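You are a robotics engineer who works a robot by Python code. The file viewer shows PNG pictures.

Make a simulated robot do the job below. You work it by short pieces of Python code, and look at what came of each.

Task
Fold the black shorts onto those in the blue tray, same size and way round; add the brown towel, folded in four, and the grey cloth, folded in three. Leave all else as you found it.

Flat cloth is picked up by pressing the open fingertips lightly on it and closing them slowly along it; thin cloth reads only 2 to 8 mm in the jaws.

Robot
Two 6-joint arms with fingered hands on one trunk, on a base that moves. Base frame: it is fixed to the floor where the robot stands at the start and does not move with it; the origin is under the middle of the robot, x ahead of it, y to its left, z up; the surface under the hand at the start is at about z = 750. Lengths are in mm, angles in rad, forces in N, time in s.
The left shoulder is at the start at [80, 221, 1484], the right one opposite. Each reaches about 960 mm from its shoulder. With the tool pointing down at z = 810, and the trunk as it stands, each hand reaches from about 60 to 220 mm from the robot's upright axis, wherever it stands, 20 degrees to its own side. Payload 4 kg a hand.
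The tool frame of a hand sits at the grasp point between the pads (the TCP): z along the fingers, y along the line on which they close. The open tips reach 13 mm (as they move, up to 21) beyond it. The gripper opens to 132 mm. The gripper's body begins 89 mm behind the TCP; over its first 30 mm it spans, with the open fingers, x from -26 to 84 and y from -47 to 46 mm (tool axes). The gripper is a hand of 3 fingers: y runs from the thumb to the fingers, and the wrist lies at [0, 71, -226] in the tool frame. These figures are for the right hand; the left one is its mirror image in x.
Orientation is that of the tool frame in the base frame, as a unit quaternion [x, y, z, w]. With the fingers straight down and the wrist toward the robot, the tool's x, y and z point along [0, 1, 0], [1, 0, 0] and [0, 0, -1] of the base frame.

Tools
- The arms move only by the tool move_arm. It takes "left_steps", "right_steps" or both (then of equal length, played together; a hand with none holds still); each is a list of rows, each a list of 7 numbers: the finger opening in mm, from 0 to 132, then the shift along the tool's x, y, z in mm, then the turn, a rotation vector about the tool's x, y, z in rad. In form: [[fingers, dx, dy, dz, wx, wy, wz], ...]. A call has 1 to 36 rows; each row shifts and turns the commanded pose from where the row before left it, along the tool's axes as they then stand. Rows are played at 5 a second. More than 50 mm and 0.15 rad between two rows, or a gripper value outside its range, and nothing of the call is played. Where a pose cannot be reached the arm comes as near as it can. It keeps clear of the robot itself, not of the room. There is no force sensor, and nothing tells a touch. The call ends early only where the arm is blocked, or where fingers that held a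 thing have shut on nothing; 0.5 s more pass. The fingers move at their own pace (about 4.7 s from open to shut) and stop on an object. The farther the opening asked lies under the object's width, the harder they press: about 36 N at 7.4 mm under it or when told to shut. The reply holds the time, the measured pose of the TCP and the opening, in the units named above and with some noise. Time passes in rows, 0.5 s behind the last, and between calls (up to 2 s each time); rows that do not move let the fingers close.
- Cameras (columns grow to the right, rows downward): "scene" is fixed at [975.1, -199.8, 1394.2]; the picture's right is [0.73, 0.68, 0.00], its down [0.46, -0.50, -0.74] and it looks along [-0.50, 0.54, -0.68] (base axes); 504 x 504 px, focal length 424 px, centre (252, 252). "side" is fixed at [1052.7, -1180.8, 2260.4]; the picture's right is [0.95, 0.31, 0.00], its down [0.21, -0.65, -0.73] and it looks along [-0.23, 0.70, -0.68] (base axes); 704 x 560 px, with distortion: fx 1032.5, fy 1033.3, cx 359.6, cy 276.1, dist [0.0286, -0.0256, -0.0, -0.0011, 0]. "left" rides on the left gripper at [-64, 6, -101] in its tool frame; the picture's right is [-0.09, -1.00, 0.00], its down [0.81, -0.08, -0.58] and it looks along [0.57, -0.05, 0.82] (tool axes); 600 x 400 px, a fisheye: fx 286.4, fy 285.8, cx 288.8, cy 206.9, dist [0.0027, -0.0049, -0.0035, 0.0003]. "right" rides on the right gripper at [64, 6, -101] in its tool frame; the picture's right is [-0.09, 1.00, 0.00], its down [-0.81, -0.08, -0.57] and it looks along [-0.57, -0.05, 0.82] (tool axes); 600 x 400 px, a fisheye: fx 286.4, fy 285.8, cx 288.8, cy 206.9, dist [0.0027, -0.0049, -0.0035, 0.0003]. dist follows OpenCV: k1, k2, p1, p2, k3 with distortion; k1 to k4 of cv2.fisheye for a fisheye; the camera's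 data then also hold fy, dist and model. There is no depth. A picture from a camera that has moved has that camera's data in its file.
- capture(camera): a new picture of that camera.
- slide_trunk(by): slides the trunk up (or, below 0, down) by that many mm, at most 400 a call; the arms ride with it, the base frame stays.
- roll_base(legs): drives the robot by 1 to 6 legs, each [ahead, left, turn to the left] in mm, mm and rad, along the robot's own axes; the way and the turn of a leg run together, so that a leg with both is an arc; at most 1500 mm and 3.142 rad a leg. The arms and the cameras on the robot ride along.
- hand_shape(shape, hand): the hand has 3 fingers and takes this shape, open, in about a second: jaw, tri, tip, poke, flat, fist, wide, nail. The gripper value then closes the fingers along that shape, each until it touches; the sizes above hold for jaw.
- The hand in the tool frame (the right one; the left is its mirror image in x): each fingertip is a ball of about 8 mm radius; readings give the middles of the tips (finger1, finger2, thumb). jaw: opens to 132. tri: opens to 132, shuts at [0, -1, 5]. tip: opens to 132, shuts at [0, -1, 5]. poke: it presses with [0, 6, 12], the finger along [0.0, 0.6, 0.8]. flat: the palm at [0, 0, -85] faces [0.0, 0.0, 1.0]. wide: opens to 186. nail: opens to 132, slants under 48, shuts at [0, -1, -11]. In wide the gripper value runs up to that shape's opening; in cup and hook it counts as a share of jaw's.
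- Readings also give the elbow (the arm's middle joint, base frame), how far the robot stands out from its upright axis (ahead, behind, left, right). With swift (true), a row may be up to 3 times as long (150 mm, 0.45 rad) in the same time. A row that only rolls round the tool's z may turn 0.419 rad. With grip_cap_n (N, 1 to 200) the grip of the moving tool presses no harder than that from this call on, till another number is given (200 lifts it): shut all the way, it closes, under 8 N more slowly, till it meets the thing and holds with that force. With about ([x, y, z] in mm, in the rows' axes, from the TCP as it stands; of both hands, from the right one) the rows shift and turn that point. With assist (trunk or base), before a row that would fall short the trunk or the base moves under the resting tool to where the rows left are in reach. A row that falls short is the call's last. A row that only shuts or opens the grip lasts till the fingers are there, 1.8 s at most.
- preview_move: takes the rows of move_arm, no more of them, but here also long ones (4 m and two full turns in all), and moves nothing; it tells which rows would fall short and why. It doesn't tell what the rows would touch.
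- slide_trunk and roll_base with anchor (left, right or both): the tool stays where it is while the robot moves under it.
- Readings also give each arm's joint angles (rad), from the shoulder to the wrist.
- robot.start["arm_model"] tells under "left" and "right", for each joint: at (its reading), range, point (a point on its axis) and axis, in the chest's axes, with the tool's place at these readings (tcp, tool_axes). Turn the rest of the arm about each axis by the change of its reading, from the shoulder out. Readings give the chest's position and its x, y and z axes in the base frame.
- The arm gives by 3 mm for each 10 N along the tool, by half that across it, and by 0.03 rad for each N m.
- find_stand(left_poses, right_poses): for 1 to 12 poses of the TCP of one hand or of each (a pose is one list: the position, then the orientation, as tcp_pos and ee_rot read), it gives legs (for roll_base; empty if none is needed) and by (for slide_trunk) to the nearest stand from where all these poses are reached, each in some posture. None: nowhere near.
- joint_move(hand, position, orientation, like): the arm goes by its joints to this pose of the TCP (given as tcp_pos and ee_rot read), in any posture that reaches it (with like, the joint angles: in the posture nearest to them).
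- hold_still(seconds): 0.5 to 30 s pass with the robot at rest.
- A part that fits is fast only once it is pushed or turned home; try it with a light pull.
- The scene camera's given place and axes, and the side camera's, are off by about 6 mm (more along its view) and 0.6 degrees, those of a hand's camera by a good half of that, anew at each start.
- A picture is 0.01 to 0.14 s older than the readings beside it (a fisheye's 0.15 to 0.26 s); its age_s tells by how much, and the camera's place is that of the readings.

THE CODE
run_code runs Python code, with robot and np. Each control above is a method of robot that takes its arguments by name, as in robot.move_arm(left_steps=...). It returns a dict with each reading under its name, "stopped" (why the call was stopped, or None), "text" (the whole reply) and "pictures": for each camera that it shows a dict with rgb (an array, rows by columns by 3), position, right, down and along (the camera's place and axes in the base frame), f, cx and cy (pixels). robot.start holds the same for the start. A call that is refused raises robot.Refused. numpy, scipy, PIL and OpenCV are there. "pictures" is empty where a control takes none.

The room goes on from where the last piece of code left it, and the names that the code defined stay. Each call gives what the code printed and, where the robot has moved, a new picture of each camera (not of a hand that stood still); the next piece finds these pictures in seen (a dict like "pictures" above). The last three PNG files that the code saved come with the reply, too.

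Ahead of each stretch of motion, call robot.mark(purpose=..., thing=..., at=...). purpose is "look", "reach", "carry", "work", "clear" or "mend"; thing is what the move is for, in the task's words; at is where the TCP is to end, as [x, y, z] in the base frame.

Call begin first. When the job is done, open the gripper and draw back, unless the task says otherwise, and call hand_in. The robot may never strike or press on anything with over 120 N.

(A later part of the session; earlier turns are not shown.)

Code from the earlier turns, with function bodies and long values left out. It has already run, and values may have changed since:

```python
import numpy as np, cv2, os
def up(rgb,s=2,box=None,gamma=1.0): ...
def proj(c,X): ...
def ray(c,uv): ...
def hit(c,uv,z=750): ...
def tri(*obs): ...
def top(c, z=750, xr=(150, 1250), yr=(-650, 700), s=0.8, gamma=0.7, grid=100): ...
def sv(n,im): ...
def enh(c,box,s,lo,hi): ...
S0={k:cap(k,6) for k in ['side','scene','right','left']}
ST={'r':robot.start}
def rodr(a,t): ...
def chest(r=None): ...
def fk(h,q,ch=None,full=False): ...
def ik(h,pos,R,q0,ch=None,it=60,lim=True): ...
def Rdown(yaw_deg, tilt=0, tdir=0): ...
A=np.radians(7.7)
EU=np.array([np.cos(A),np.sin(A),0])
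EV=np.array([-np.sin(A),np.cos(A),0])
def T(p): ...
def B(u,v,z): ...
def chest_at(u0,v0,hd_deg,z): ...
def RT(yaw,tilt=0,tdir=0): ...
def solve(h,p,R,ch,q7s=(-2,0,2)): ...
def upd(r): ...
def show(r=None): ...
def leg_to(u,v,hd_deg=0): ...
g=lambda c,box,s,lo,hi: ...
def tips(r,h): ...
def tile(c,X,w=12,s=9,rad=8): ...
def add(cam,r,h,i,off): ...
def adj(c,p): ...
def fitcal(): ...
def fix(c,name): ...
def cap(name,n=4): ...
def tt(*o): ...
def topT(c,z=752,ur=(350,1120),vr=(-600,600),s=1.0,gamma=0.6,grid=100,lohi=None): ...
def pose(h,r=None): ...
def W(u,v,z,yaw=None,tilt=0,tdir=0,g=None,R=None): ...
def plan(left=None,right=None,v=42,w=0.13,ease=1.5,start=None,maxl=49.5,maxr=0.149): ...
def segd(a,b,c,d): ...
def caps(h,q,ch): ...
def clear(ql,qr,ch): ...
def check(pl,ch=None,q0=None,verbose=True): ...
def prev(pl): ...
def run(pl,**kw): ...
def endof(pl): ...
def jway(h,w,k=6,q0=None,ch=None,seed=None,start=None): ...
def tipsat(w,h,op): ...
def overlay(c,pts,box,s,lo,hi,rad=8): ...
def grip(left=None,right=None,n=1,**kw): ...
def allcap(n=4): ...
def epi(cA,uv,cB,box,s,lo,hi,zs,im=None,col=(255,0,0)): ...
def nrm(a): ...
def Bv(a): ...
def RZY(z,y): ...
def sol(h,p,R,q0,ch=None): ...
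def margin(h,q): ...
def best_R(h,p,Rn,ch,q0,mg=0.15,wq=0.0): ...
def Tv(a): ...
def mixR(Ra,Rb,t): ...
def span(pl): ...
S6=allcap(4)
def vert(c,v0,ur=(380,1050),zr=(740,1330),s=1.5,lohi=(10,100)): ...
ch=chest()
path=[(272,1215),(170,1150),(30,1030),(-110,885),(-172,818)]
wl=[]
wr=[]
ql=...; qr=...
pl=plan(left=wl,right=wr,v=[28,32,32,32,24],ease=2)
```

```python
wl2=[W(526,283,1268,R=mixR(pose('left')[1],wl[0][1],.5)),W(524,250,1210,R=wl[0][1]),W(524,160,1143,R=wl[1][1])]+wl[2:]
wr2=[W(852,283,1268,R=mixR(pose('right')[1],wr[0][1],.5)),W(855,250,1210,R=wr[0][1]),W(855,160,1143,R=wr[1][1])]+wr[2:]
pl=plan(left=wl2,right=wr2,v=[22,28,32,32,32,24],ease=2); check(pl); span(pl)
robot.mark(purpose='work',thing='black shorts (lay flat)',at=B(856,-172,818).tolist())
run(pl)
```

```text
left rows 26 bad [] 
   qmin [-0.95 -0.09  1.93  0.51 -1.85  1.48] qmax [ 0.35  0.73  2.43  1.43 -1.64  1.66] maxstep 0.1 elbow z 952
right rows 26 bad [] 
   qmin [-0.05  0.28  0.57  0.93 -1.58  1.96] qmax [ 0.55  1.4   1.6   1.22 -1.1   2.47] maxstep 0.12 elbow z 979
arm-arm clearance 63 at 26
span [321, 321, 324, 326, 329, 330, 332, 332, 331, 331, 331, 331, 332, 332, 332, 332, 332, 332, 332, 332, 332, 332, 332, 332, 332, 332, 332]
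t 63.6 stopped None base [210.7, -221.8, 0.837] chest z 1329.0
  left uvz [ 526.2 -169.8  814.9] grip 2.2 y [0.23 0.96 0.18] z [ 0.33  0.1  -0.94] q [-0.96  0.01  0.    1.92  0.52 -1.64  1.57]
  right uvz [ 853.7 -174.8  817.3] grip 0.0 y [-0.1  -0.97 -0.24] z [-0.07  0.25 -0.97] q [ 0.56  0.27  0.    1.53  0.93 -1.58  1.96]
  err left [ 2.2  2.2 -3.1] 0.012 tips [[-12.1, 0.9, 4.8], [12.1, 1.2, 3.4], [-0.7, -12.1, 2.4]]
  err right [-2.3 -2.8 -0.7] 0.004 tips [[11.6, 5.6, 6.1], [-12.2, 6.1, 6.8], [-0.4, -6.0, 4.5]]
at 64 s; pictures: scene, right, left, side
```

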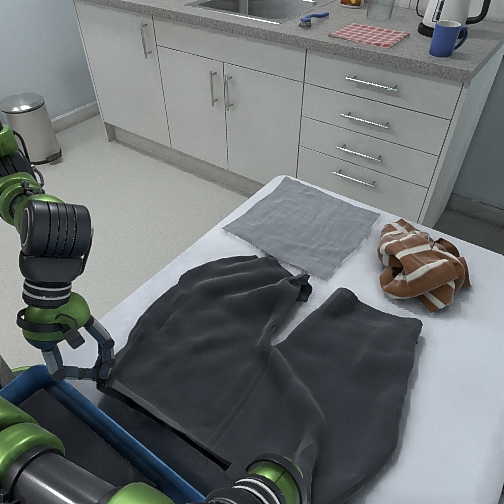

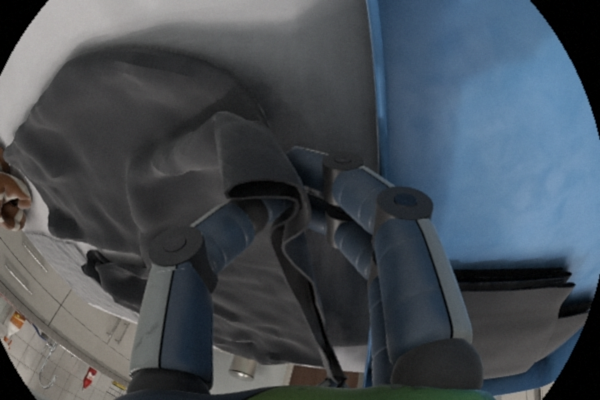

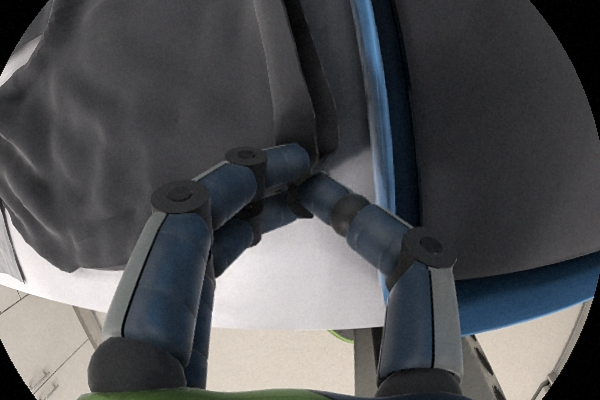

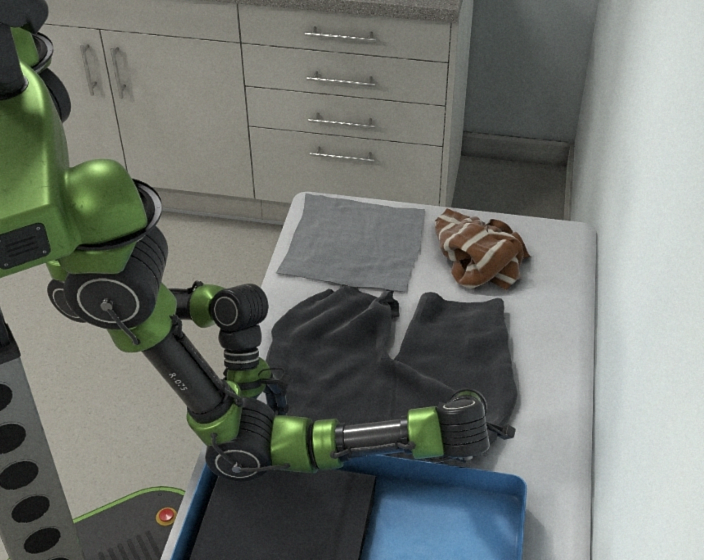

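```python
S7=allcap(5)
kw=dict(z=757,ur=(380,1050),vr=(-230,380),s=1.6,gamma=1,grid=100)
sv('a.png',topT(S7['scene'],lohi=(25,120),**kw)); sv('b.png',topT(S7['side'],lohi=(15,100),**kw))
sv('c.png',np.vstack([enh(S7['left'],(0,0,400,300),2.4,25,110),enh(S7['right'],(0,20,400,320),2.4,20,90)]))
```

```text
at 67 s; pictures: a.png, b.png, c.png
```

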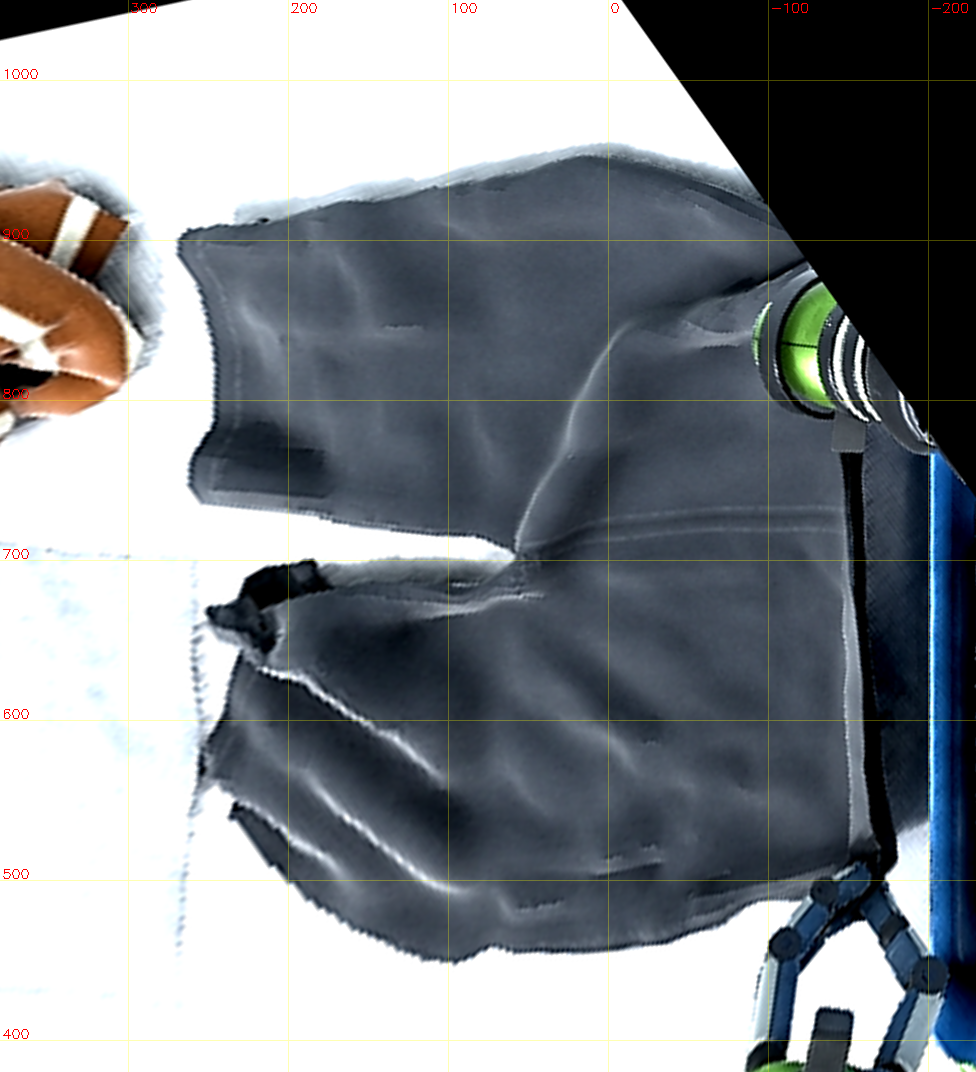

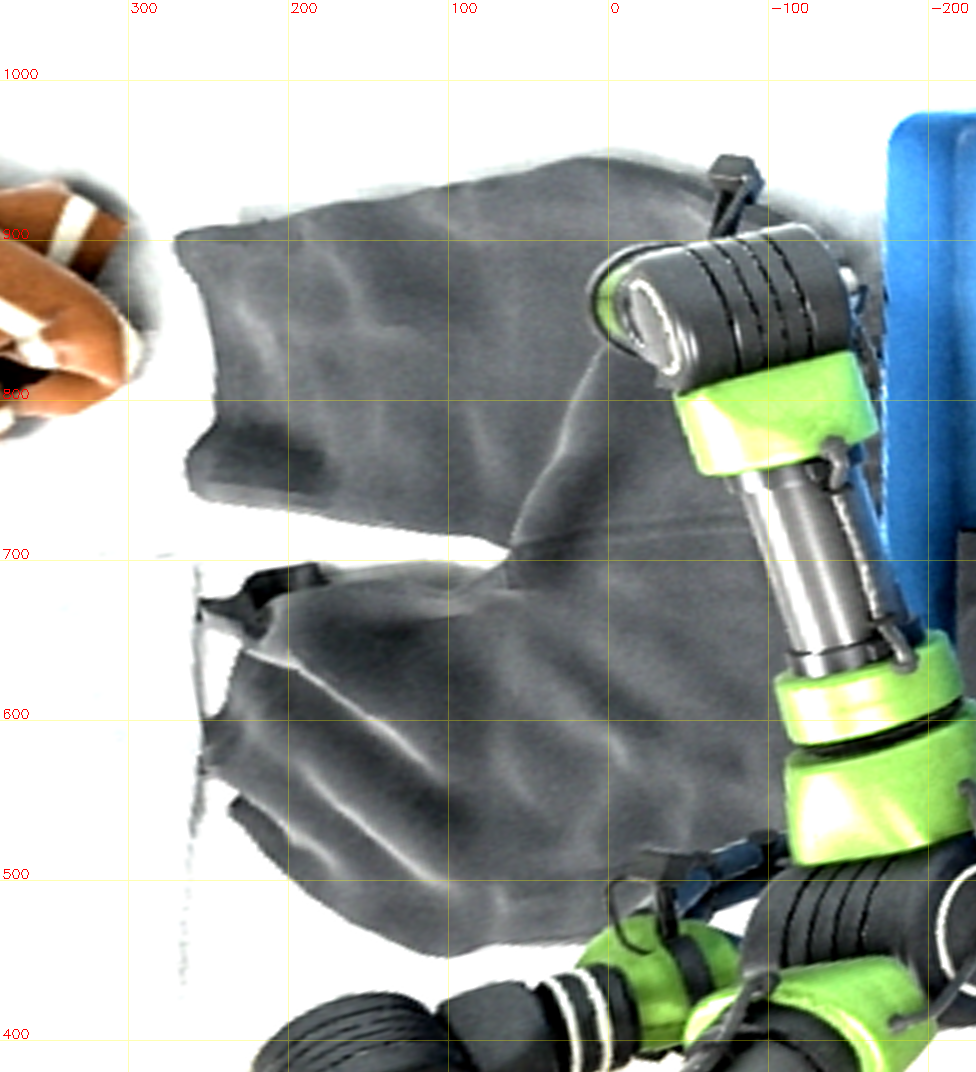

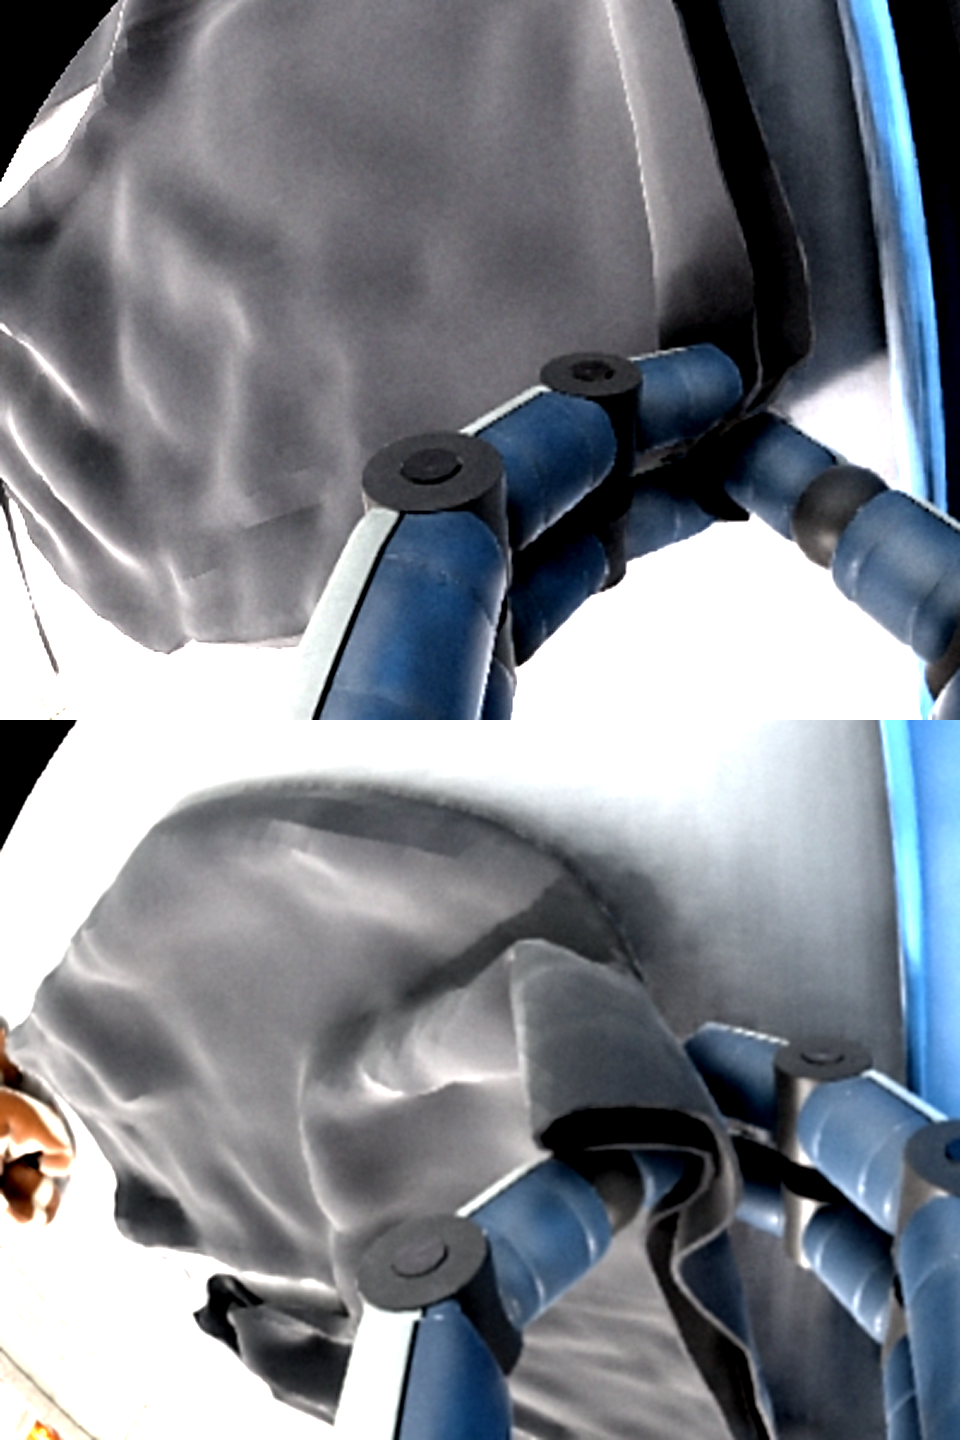

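```python
robot.mark(purpose='clear',thing='black shorts (near waist corner)',at=B(526,-170,806).tolist())
pl=plan(left=[W(524,-172,806)],v=10,ease=1); 
pl['left']['rows']+= [[30,0,0,0,0,0,0]]; pl['left']['P']=np.vstack([pl['left']['P'],pl['left']['P'][-1:]]); pl['left']['R']=np.concatenate([pl['left']['R'],pl['left']['R'][-1:]])
run(pl)
pl=plan(left=[W(520,-160,850,82,15,10),W(525,30,880,105,8,10),W(537,215,835,130)],v=[25,42,42]); check(pl)
robot.mark(purpose='reach',thing='black shorts (near hem corner)',at=B(537,215,835).tolist())
run(pl)
```

```text
t 69.2 stopped None base [210.7, -221.7, 0.837] chest z 1329.0
  left uvz [ 524.  -172.1  806. ] grip 32.5 y [0.23 0.96 0.18] z [ 0.33  0.1  -0.94] q [-0.96  0.    0.    1.9   0.52 -1.62  1.57]
  right uvz [ 855.6 -174.4  818. ] grip 0.0 y [-0.1  -0.97 -0.24] z [-0.06  0.25 -0.97] q [ 0.56  0.28  0.    1.52  0.93 -1.58  1.96]
  err left [-0.  -0.1  0. ] 0.009 tips [[-11.7, 22.8, 4.8], [11.9, 22.8, 5.4], [-0.4, -25.7, 4.3]]
left rows 13 bad [] 
   qmin [-0.95  0.01  1.57  0.53 -1.91  1.56] qmax [-0.04  0.33  2.05  0.77 -1.62  1.82] maxstep 0.13 elbow z 955
arm-arm clearance 66 at 1
t 72.4 stopped None base [210.7, -221.7, 0.837] chest z 1329.0
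  left uvz [537.4 215.4 834.6] grip 29.8 y [-0.64  0.77 -0.  ] z [ 0. -0. -1.] q [-0.04  0.32  0.    1.59  0.72 -1.8   1.82]
  right uvz [ 855.5 -174.2  818.1] grip 0.0 y [-0.1  -0.97 -0.24] z [-0.06  0.25 -0.97] q [ 0.56  0.28  0.    1.53  0.93 -1.58  1.96]
  err left [ 0.4  0.4 -0.4] 0.005 tips [[-11.7, 22.8, 4.8], [11.9, 22.8, 5.4], [-0.6, -23.6, 4.6]]
at 72 s; pictures: scene, left, side
```

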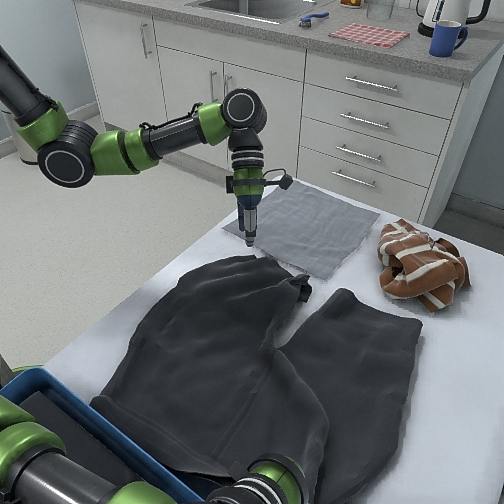

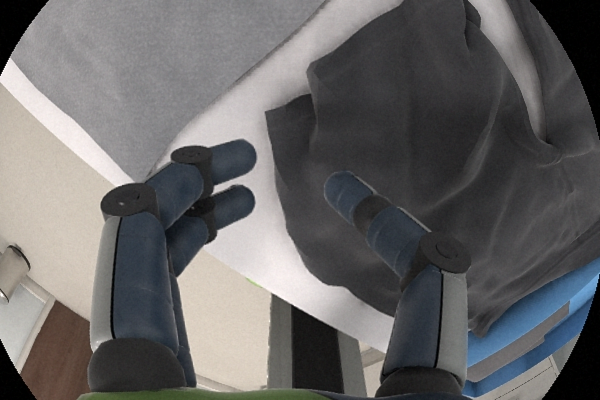

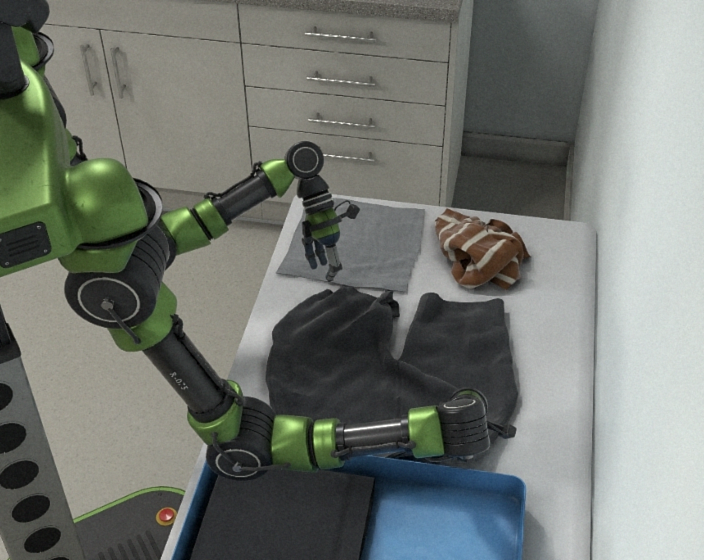

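```python
S8=allcap(5); l8=S8['left']
print(tt((l8,(265.5,111)),(S8['scene'],(255,255))))
w=W(531,219,764,130)
sv('a.png',overlay(l8,tipsat(w,'left',26),(220,0,560,330),3.3,25,110))
sv('b.png',enh(S8['scene'],(170,235,330,365),7,25,110))
```

```text
(array([538.4, 236.7, 756.7]), array([1.5, 1.5]))
at 72 s; pictures: a.png, b.png
```

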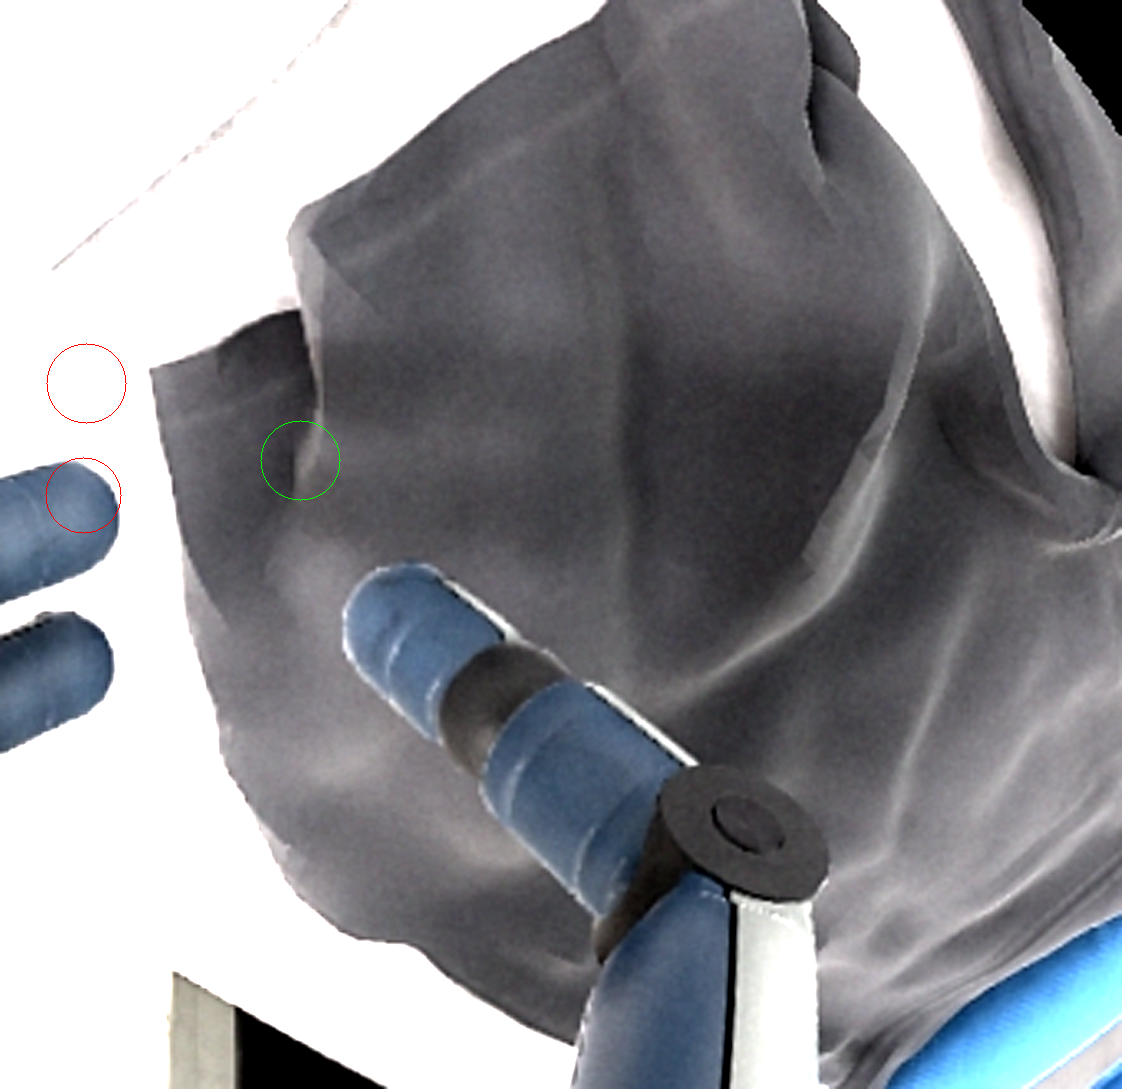

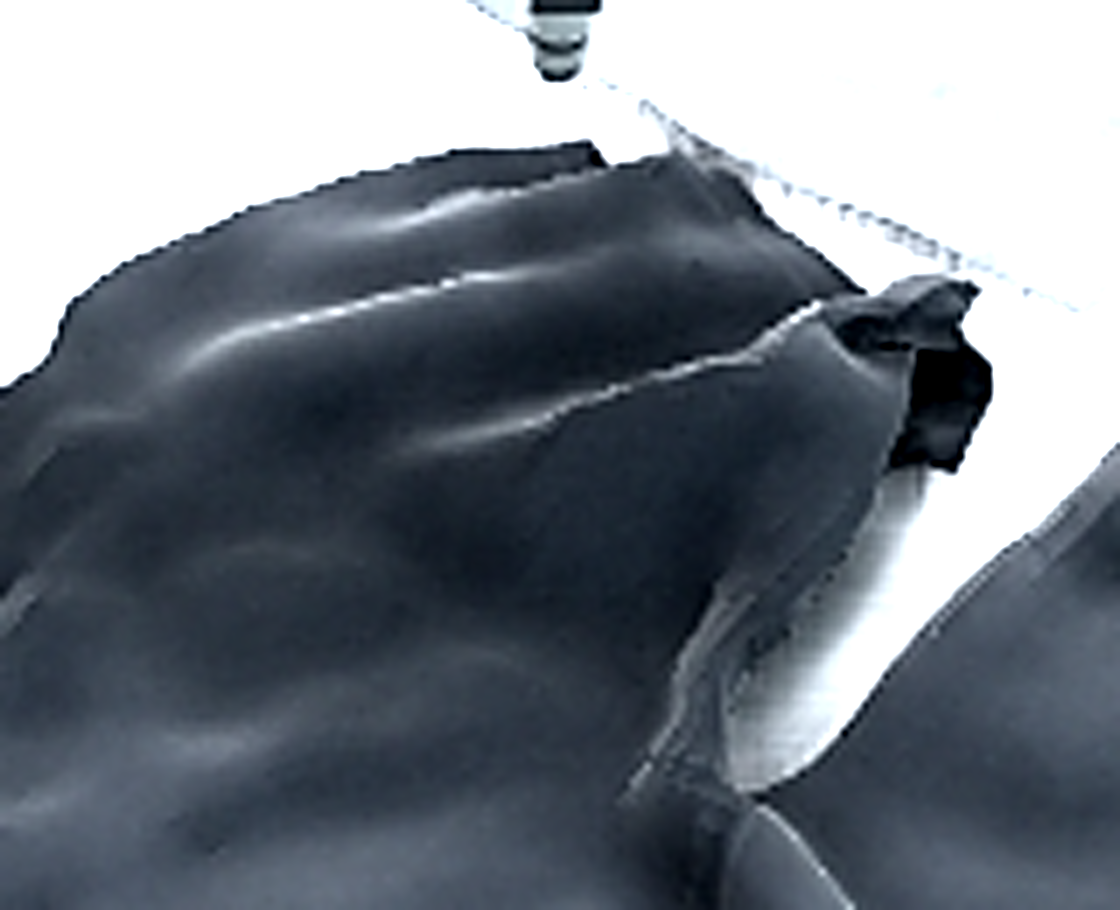

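```python
robot.mark(purpose='reach',thing='black shorts (near hem corner)',at=B(524,223,764).tolist())
pl=plan(left=[W(525,222,790,131),W(524,223,763.5,131)],v=[30,12]); run(pl)
grip(left=0)
c=cap('left',1); sv('a.png',enh(c,(150,40,480,320),3,15,110))
```

```text
t 73.8 stopped None base [210.7, -221.8, 0.837] chest z 1329.2
  left uvz [524.5 222.4 766.1] grip 30.1 y [-0.66  0.76 -0.  ] z [ 0.01  0.   -1.  ] q [-0.02  0.27  0.    1.45  0.7  -1.66  1.69]
  right uvz [ 855.2 -174.6  818.4] grip 0.0 y [-0.1  -0.97 -0.24] z [-0.06  0.25 -0.97] q [ 0.56  0.28  0.    1.53  0.93 -1.58  1.96]
  err left [ 0.5 -0.6  2.6] 0.006 tips [[-11.7, 22.8, 4.8], [11.9, 22.8, 5.4], [-0.6, -23.6, 4.6]]
t 76.3 stopped None base [210.7, -221.8, 0.837] chest z 1329.0
  left uvz [524.6 222.9 765.3] grip 0.0 y [-0.66  0.75  0.  ] z [ 0.    0.01 -1.  ] q [-0.02  0.27  0.    1.45  0.7  -1.66  1.69]
  right uvz [ 855.4 -174.4  818.3] grip 0.0 y [-0.1  -0.97 -0.24] z [-0.06  0.25 -0.97] q [ 0.56  0.28  0.    1.53  0.93 -1.58  1.96]
  tips [[[-11.6, 4.0, 5.0], [11.7, 3.5, 5.3], [0.1, -7.0, 2.8]]]
at 76 s; pictures: scene, left, side, a.png
```

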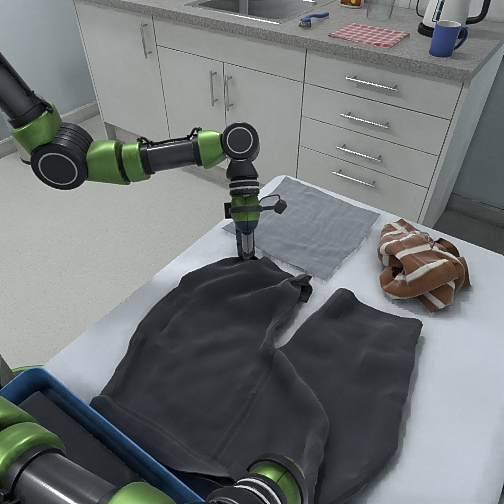

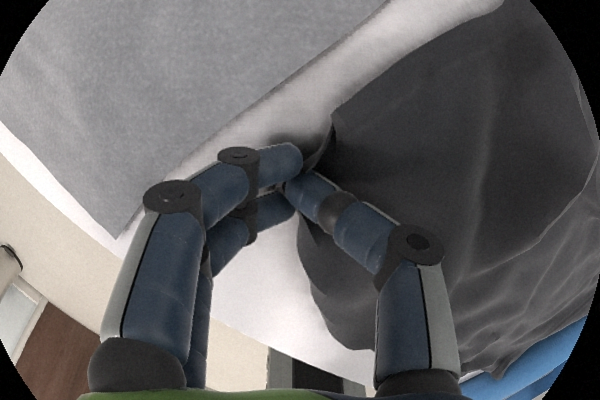

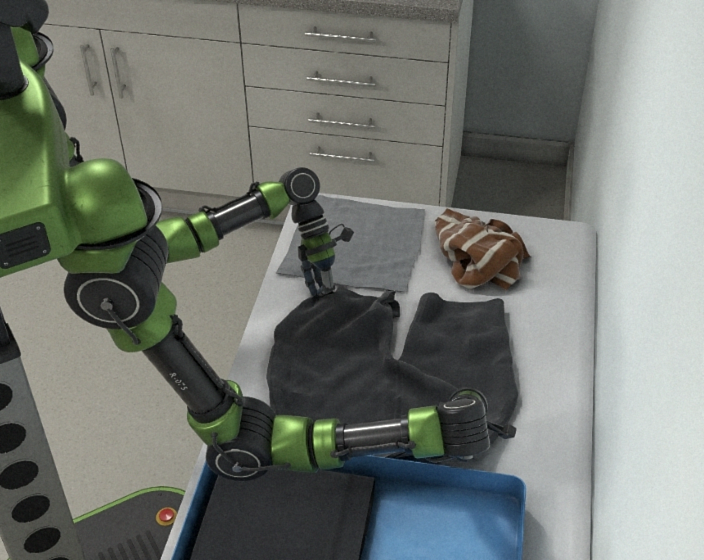

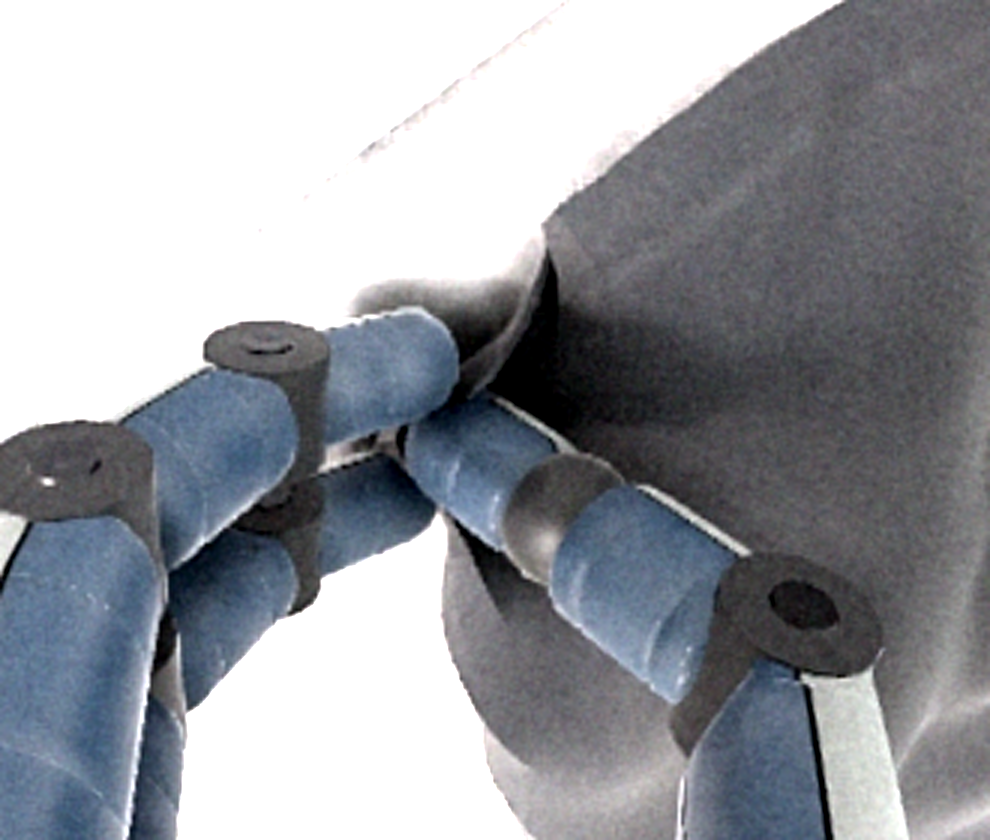

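```python
robot.mark(purpose='work',thing='black shorts (smooth the near leg)',at=B(440,240,775).tolist())
pl=plan(left=[W(490,234,785,145)],v=15); check(pl); run(pl)
```

```text
left rows 5 bad [] 
   qmin [-0.01  0.19  1.43  0.68 -1.65  1.68] qmax [ 0.05  0.28  1.61  0.7  -1.62  1.88] maxstep 0.06 elbow z 969
arm-arm clearance 302 at 0
t 77.8 stopped None base [210.7, -221.8, 0.837] chest z 1329.0
  left uvz [490.2 234.  784.1] grip 0.0 y [-0.82  0.57 -0.  ] z [ 0. -0. -1.] q [ 0.05  0.18  0.    1.62  0.68 -1.62  1.89]
  right uvz [ 855.6 -174.1  818.1] grip 0.0 y [-0.1  -0.97 -0.24] z [-0.06  0.25 -0.97] q [ 0.56  0.28  0.    1.53  0.93 -1.58  1.96]
  err left [ 0.2  0.  -0.9] 0.002 tips [[-12.7, 2.9, 4.1], [11.7, 3.5, 5.3], [-0.5, -5.8, 3.2]]
at 78 s; pictures: scene, left, side
```

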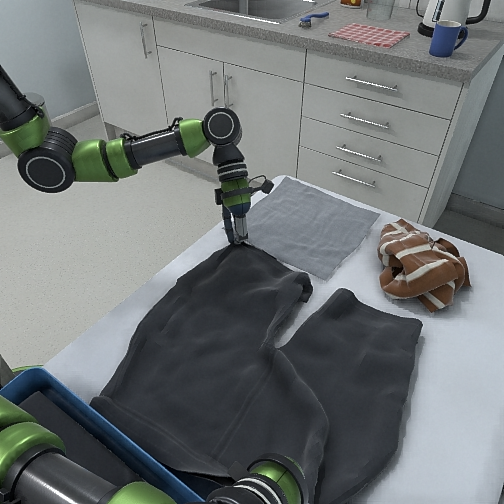

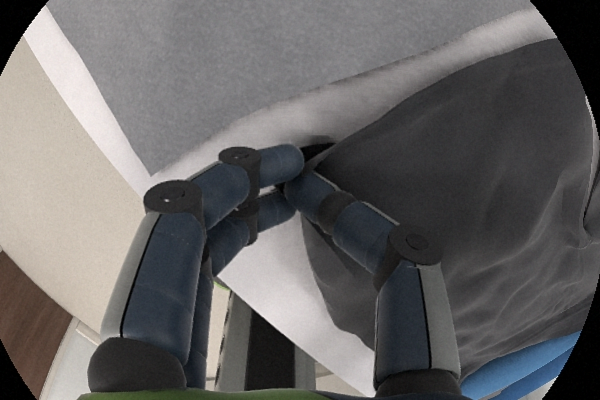

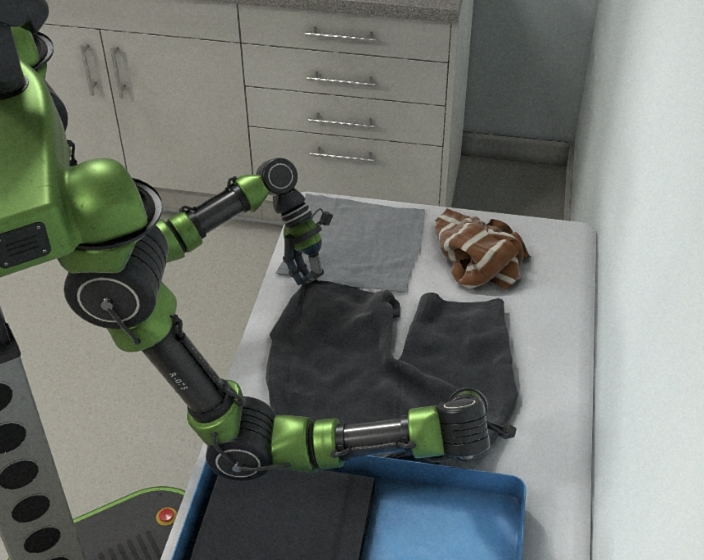

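```python
pl=plan(left=[W(462,240,790,155),W(436,242,776,168)],v=16); check(pl); run(pl)
S9=allcap(3); sv('a.png',topT(S9['scene'],lohi=(25,120),**kw)); sv('b.png',enh(S9['left'],(240,40,600,400),3,25,110))
```

```text
left rows 6 bad [] 
   qmin [ 0.05  0.03  1.61  0.6  -1.61  1.88] qmax [ 0.13  0.19  1.78  0.68 -1.44  2.14] maxstep 0.06 elbow z 956
arm-arm clearance 302 at 0
t 79.8 stopped None base [210.7, -221.8, 0.837] chest z 1329.0
  left uvz [435.8 242.4 776.2] grip 0.0 y [-0.98  0.21  0.01] z [-0.01  0.   -1.  ] q [ 0.12  0.03  0.    1.79  0.59 -1.44  2.14]
  right uvz [ 855.4 -174.   818.1] grip 0.0 y [-0.1  -0.97 -0.24] z [-0.06  0.25 -0.97] q [ 0.56  0.28  0.    1.52  0.93 -1.58  1.96]
  err left [-0.2  0.4  0.2] 0.008 tips [[-12.7, 2.9, 4.1], [12.3, 3.3, 5.5], [-0.3, -6.0, 2.1]]
at 80 s; pictures: scene, left, side, a.png, b.png
```

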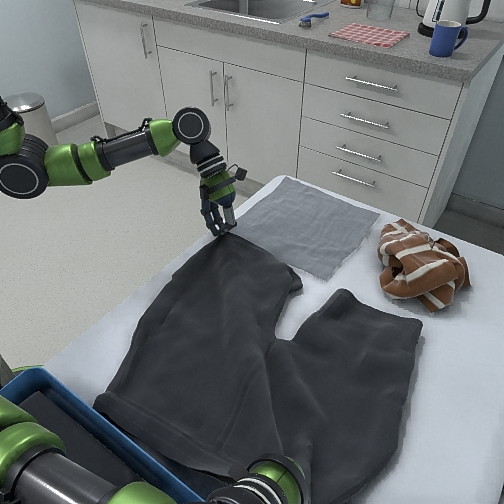

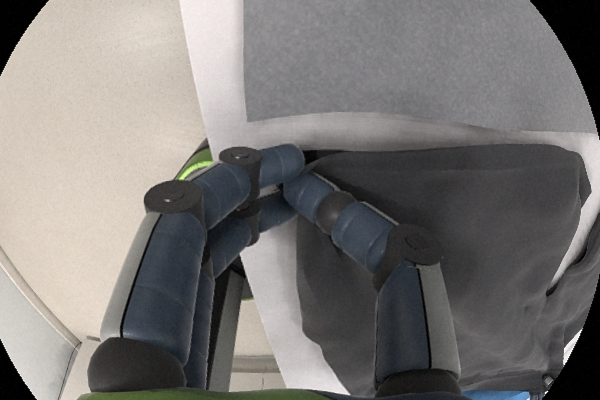

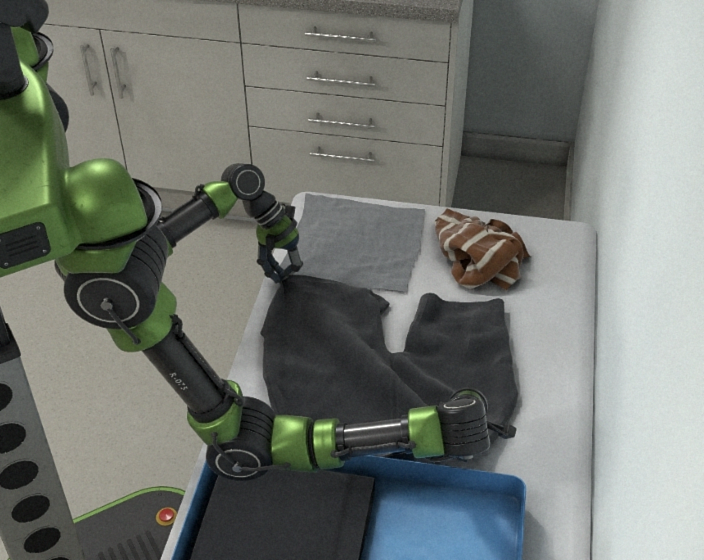

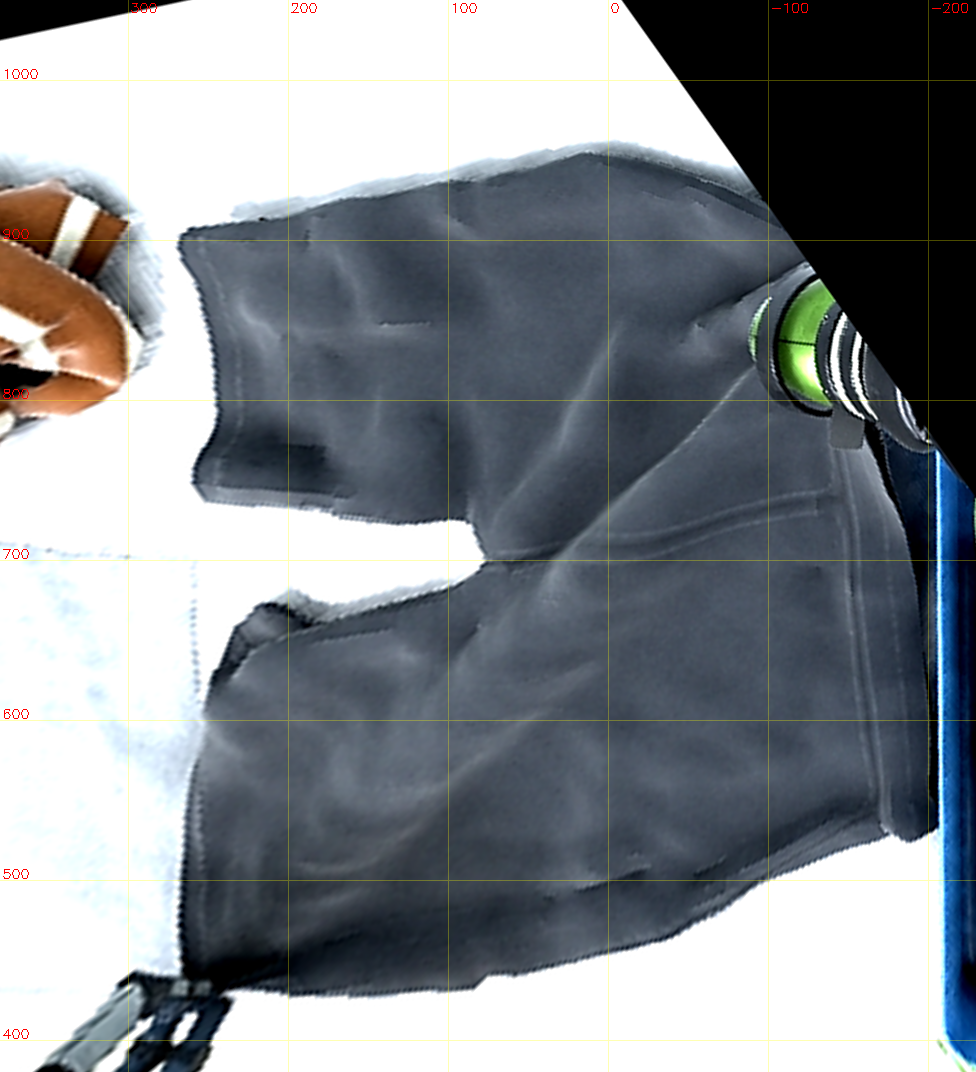

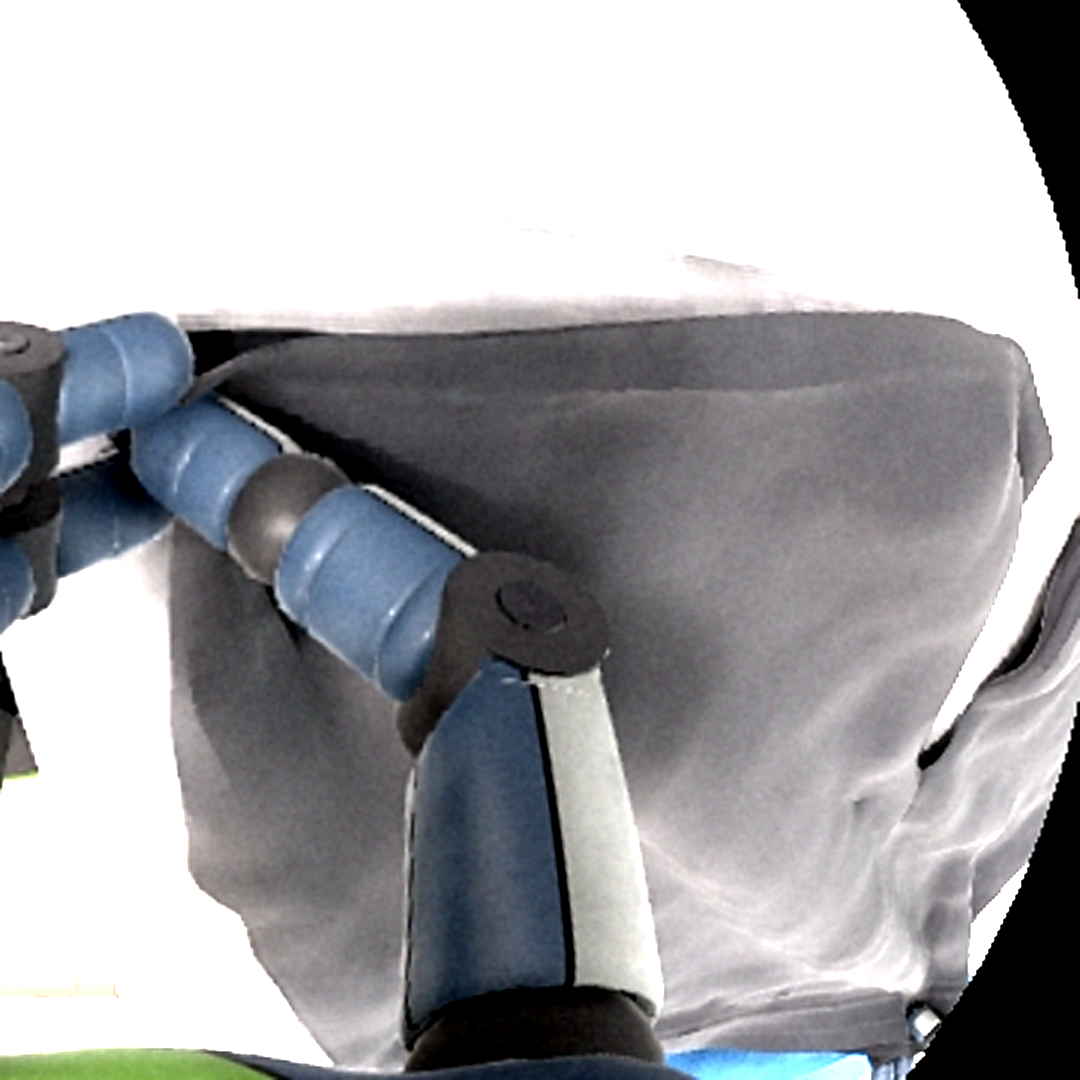

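```python
def addrow(pl,**gs):
    for h in pl:
        pl[h]['rows']=pl[h]['rows']+[[gs.get(h,pl[h]['rows'][-1][0]),0,0,0,0,0,0]]; pl[h]['P']=np.vstack([pl[h]['P'],pl[h]['P'][-1:]]); pl[h]['R']=np.concatenate([pl[h]['R'],pl[h]['R'][-1:]])
    return pl
def base_T(x,y,th): return np.array([x,y,0.]),rodr([0,0,1],th)
def before(w,u0,v0,hd):
    """pose to take now so that it becomes w after the base has gone to (u0,v0,hd)"""
    t1,R1=base_T(*ST['r']['robot x, y, heading']); t2,R2=B(u0,v0,0),rodr([0,0,1],A+np.radians(hd))
    M=R1@R2.T; return (M@(w[0]-t2)+t1,M@w[1],w[2])
robot.mark(purpose='clear',thing='black shorts',at=B(437,242,770).tolist())
pl=addrow(plan(left=[W(437,242,771)],right=[W(860,-176,808,-95,6,100)],v=10,ease=1),left=26,right=32); run(pl)
stand=(280,30,0)
wl=before(W(898,250,865,160,g=34),*stand); wr=before(W(890,-160,865,-165,g=34),*stand); print(T(wl[0]),T(wr[0]))
pl=plan(left=[W(434,244,815),wl],right=[W(858,-170,850),wr],v=[22,35]); check(pl)
```

```text
t 81.7 stopped None base [210.7, -221.7, 0.837] chest z 1329.1
  left uvz [436.6 242.3 771. ] grip 27.4 y [-0.98  0.21  0.01] z [-0.01  0.   -1.  ] q [ 0.12  0.03  0.    1.78  0.58 -1.43  2.14]
  right uvz [ 861.1 -175.5  810.1] grip 34.9 y [-0.08 -0.99 -0.1 ] z [-0.01  0.11 -0.99] q [ 0.5   0.28  0.    1.55  0.77 -1.56  1.96]
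  err left [-0.4  0.3  0. ] 0.0 tips [[-12.0, 21.4, 4.9], [11.6, 21.3, 5.3], [-0.4, -22.6, 4.0]]
  err right [1.1 0.5 2.1] 0.007 tips [[12.5, 26.1, 5.7], [-11.6, 25.6, 4.7], [-0.8, -25.0, 3.6]]
[508.6 319.3 865. ] [767.4   1.3 865. ]
left rows 10 bad [] 
   qmin [ 0.07  0.04  1.71  0.27 -1.54  2.13] qmax [ 0.13  0.29  1.91  0.59 -1.35  2.76] maxstep 0.09 elbow z 956
right rows 10 bad [] 
   qmin [-0.04  0.24  1.54  0.14 -1.63  1.97] qmax [ 0.49  0.3   1.78  0.76 -1.33  2.93] maxstep 0.18 elbow z 973
arm-arm clearance 302 at 10
at 82 s; pictures: scene, right, left, side
```

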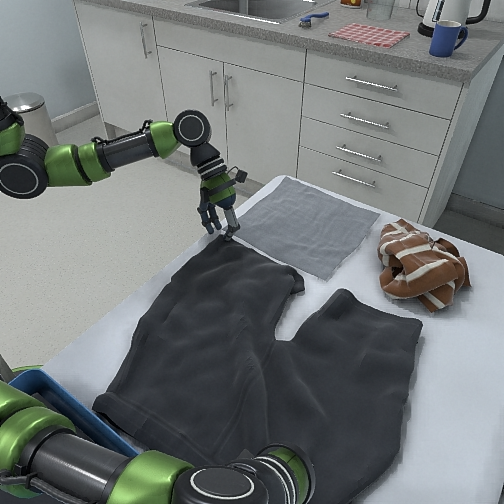

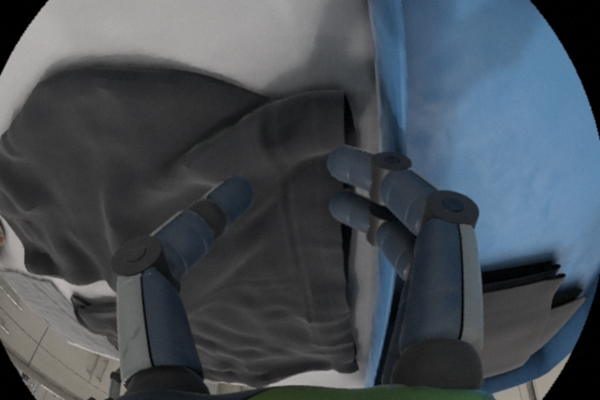

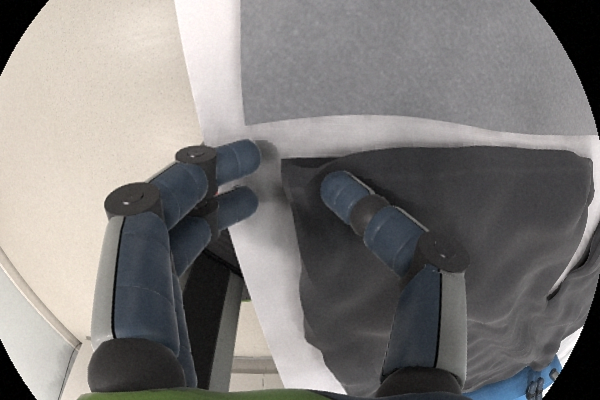

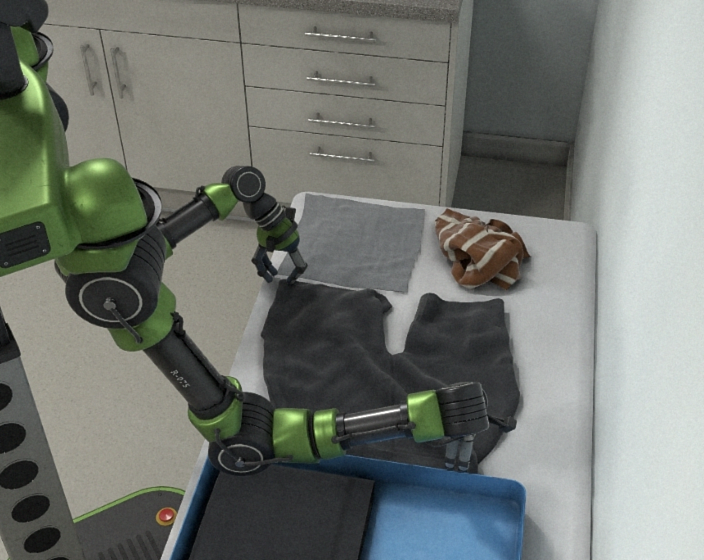

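```python
wr=before(W(890,-160,865,-158,g=34),*stand)
pl=plan(left=[W(434,244,815),wl],right=[W(858,-164,850),wr],v=[22,35]); check(pl)
robot.mark(purpose='reach',thing='black shorts (far side corners)',at=B(898,250,865).tolist())
run(pl)
r=upd(robot.roll_base(legs=[leg_to(*stand)])); show()
S10=allcap(5)
kw=dict(z=757,ur=(380,1050),vr=(-260,380),s=1.5,gamma=1,grid=100)
sv('a.png',topT(S10['scene'],lohi=(25,120),**kw)); sv('b.png',np.hstack([topT(S0['side'],804,(380,1050),(-420,-100),1.4,.7),topT(S10['side'],804,(380,1050),(-420,-100),1.4,.7)]))
sv('c.png',np.vstack([enh(S10['left'],(150,20,600,320),2.4,15,100),enh(S10['right'],(50,20,500,320),2.4,15,100)]))
```

```text
left rows 9 bad [] 
   qmin [ 0.07  0.04  1.71  0.27 -1.53  2.13] qmax [ 0.13  0.29  1.91  0.59 -1.35  2.76] maxstep 0.11 elbow z 956
right rows 9 bad [] 
   qmin [-0.03  0.26  1.54  0.23 -1.61  1.97] qmax [ 0.49  0.3   1.76  0.76 -1.35  2.81] maxstep 0.17 elbow z 976
arm-arm clearance 302 at 9
t 85.0 stopped None base [210.7, -221.8, 0.837] chest z 1329.0
  left uvz [508.  319.9 865.1] grip 34.6 y [-0.94 -0.35 -0.  ] z [ 0. -0. -1.] q [ 0.06  0.28  0.    1.73  0.27 -1.36  2.77]
  right uvz [768.9   3.2 863.8] grip 34.9 y [-0.47 -0.88 -0.  ] z [-0.  0. -1.] q [-0.02  0.27  0.    1.74  0.24 -1.35  2.81]
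  err left [-0.5  0.6  0.1] 0.005 tips [[-12.2, 25.1, 5.5], [12.0, 25.6, 4.6], [-0.1, -26.2, 3.7]]
  err right [ 1.5  2.  -1.2] 0.008 tips [[11.6, 25.7, 5.3], [-11.6, 25.6, 4.7], [-0.7, -25.2, 3.0]]
t 88.0 stopped None base [270.0, 65.7, 0.139] chest z 1329.0
  left uvz [890.7 256.3 865.3] grip 34.6 y [-0.94  0.33 -0.  ] z [ 0. -0. -1.] q [ 0.07  0.28  0.    1.73  0.27 -1.36  2.77]
  right uvz [ 889.2 -153.5  863.9] grip 34.9 y [-0.93 -0.38 -0.  ] z [ 0.  0. -1.] q [-0.02  0.27  0.    1.74  0.24 -1.35  2.81]
at 88 s; pictures: scene, right, left, side, a.png, b.png, c.png
```

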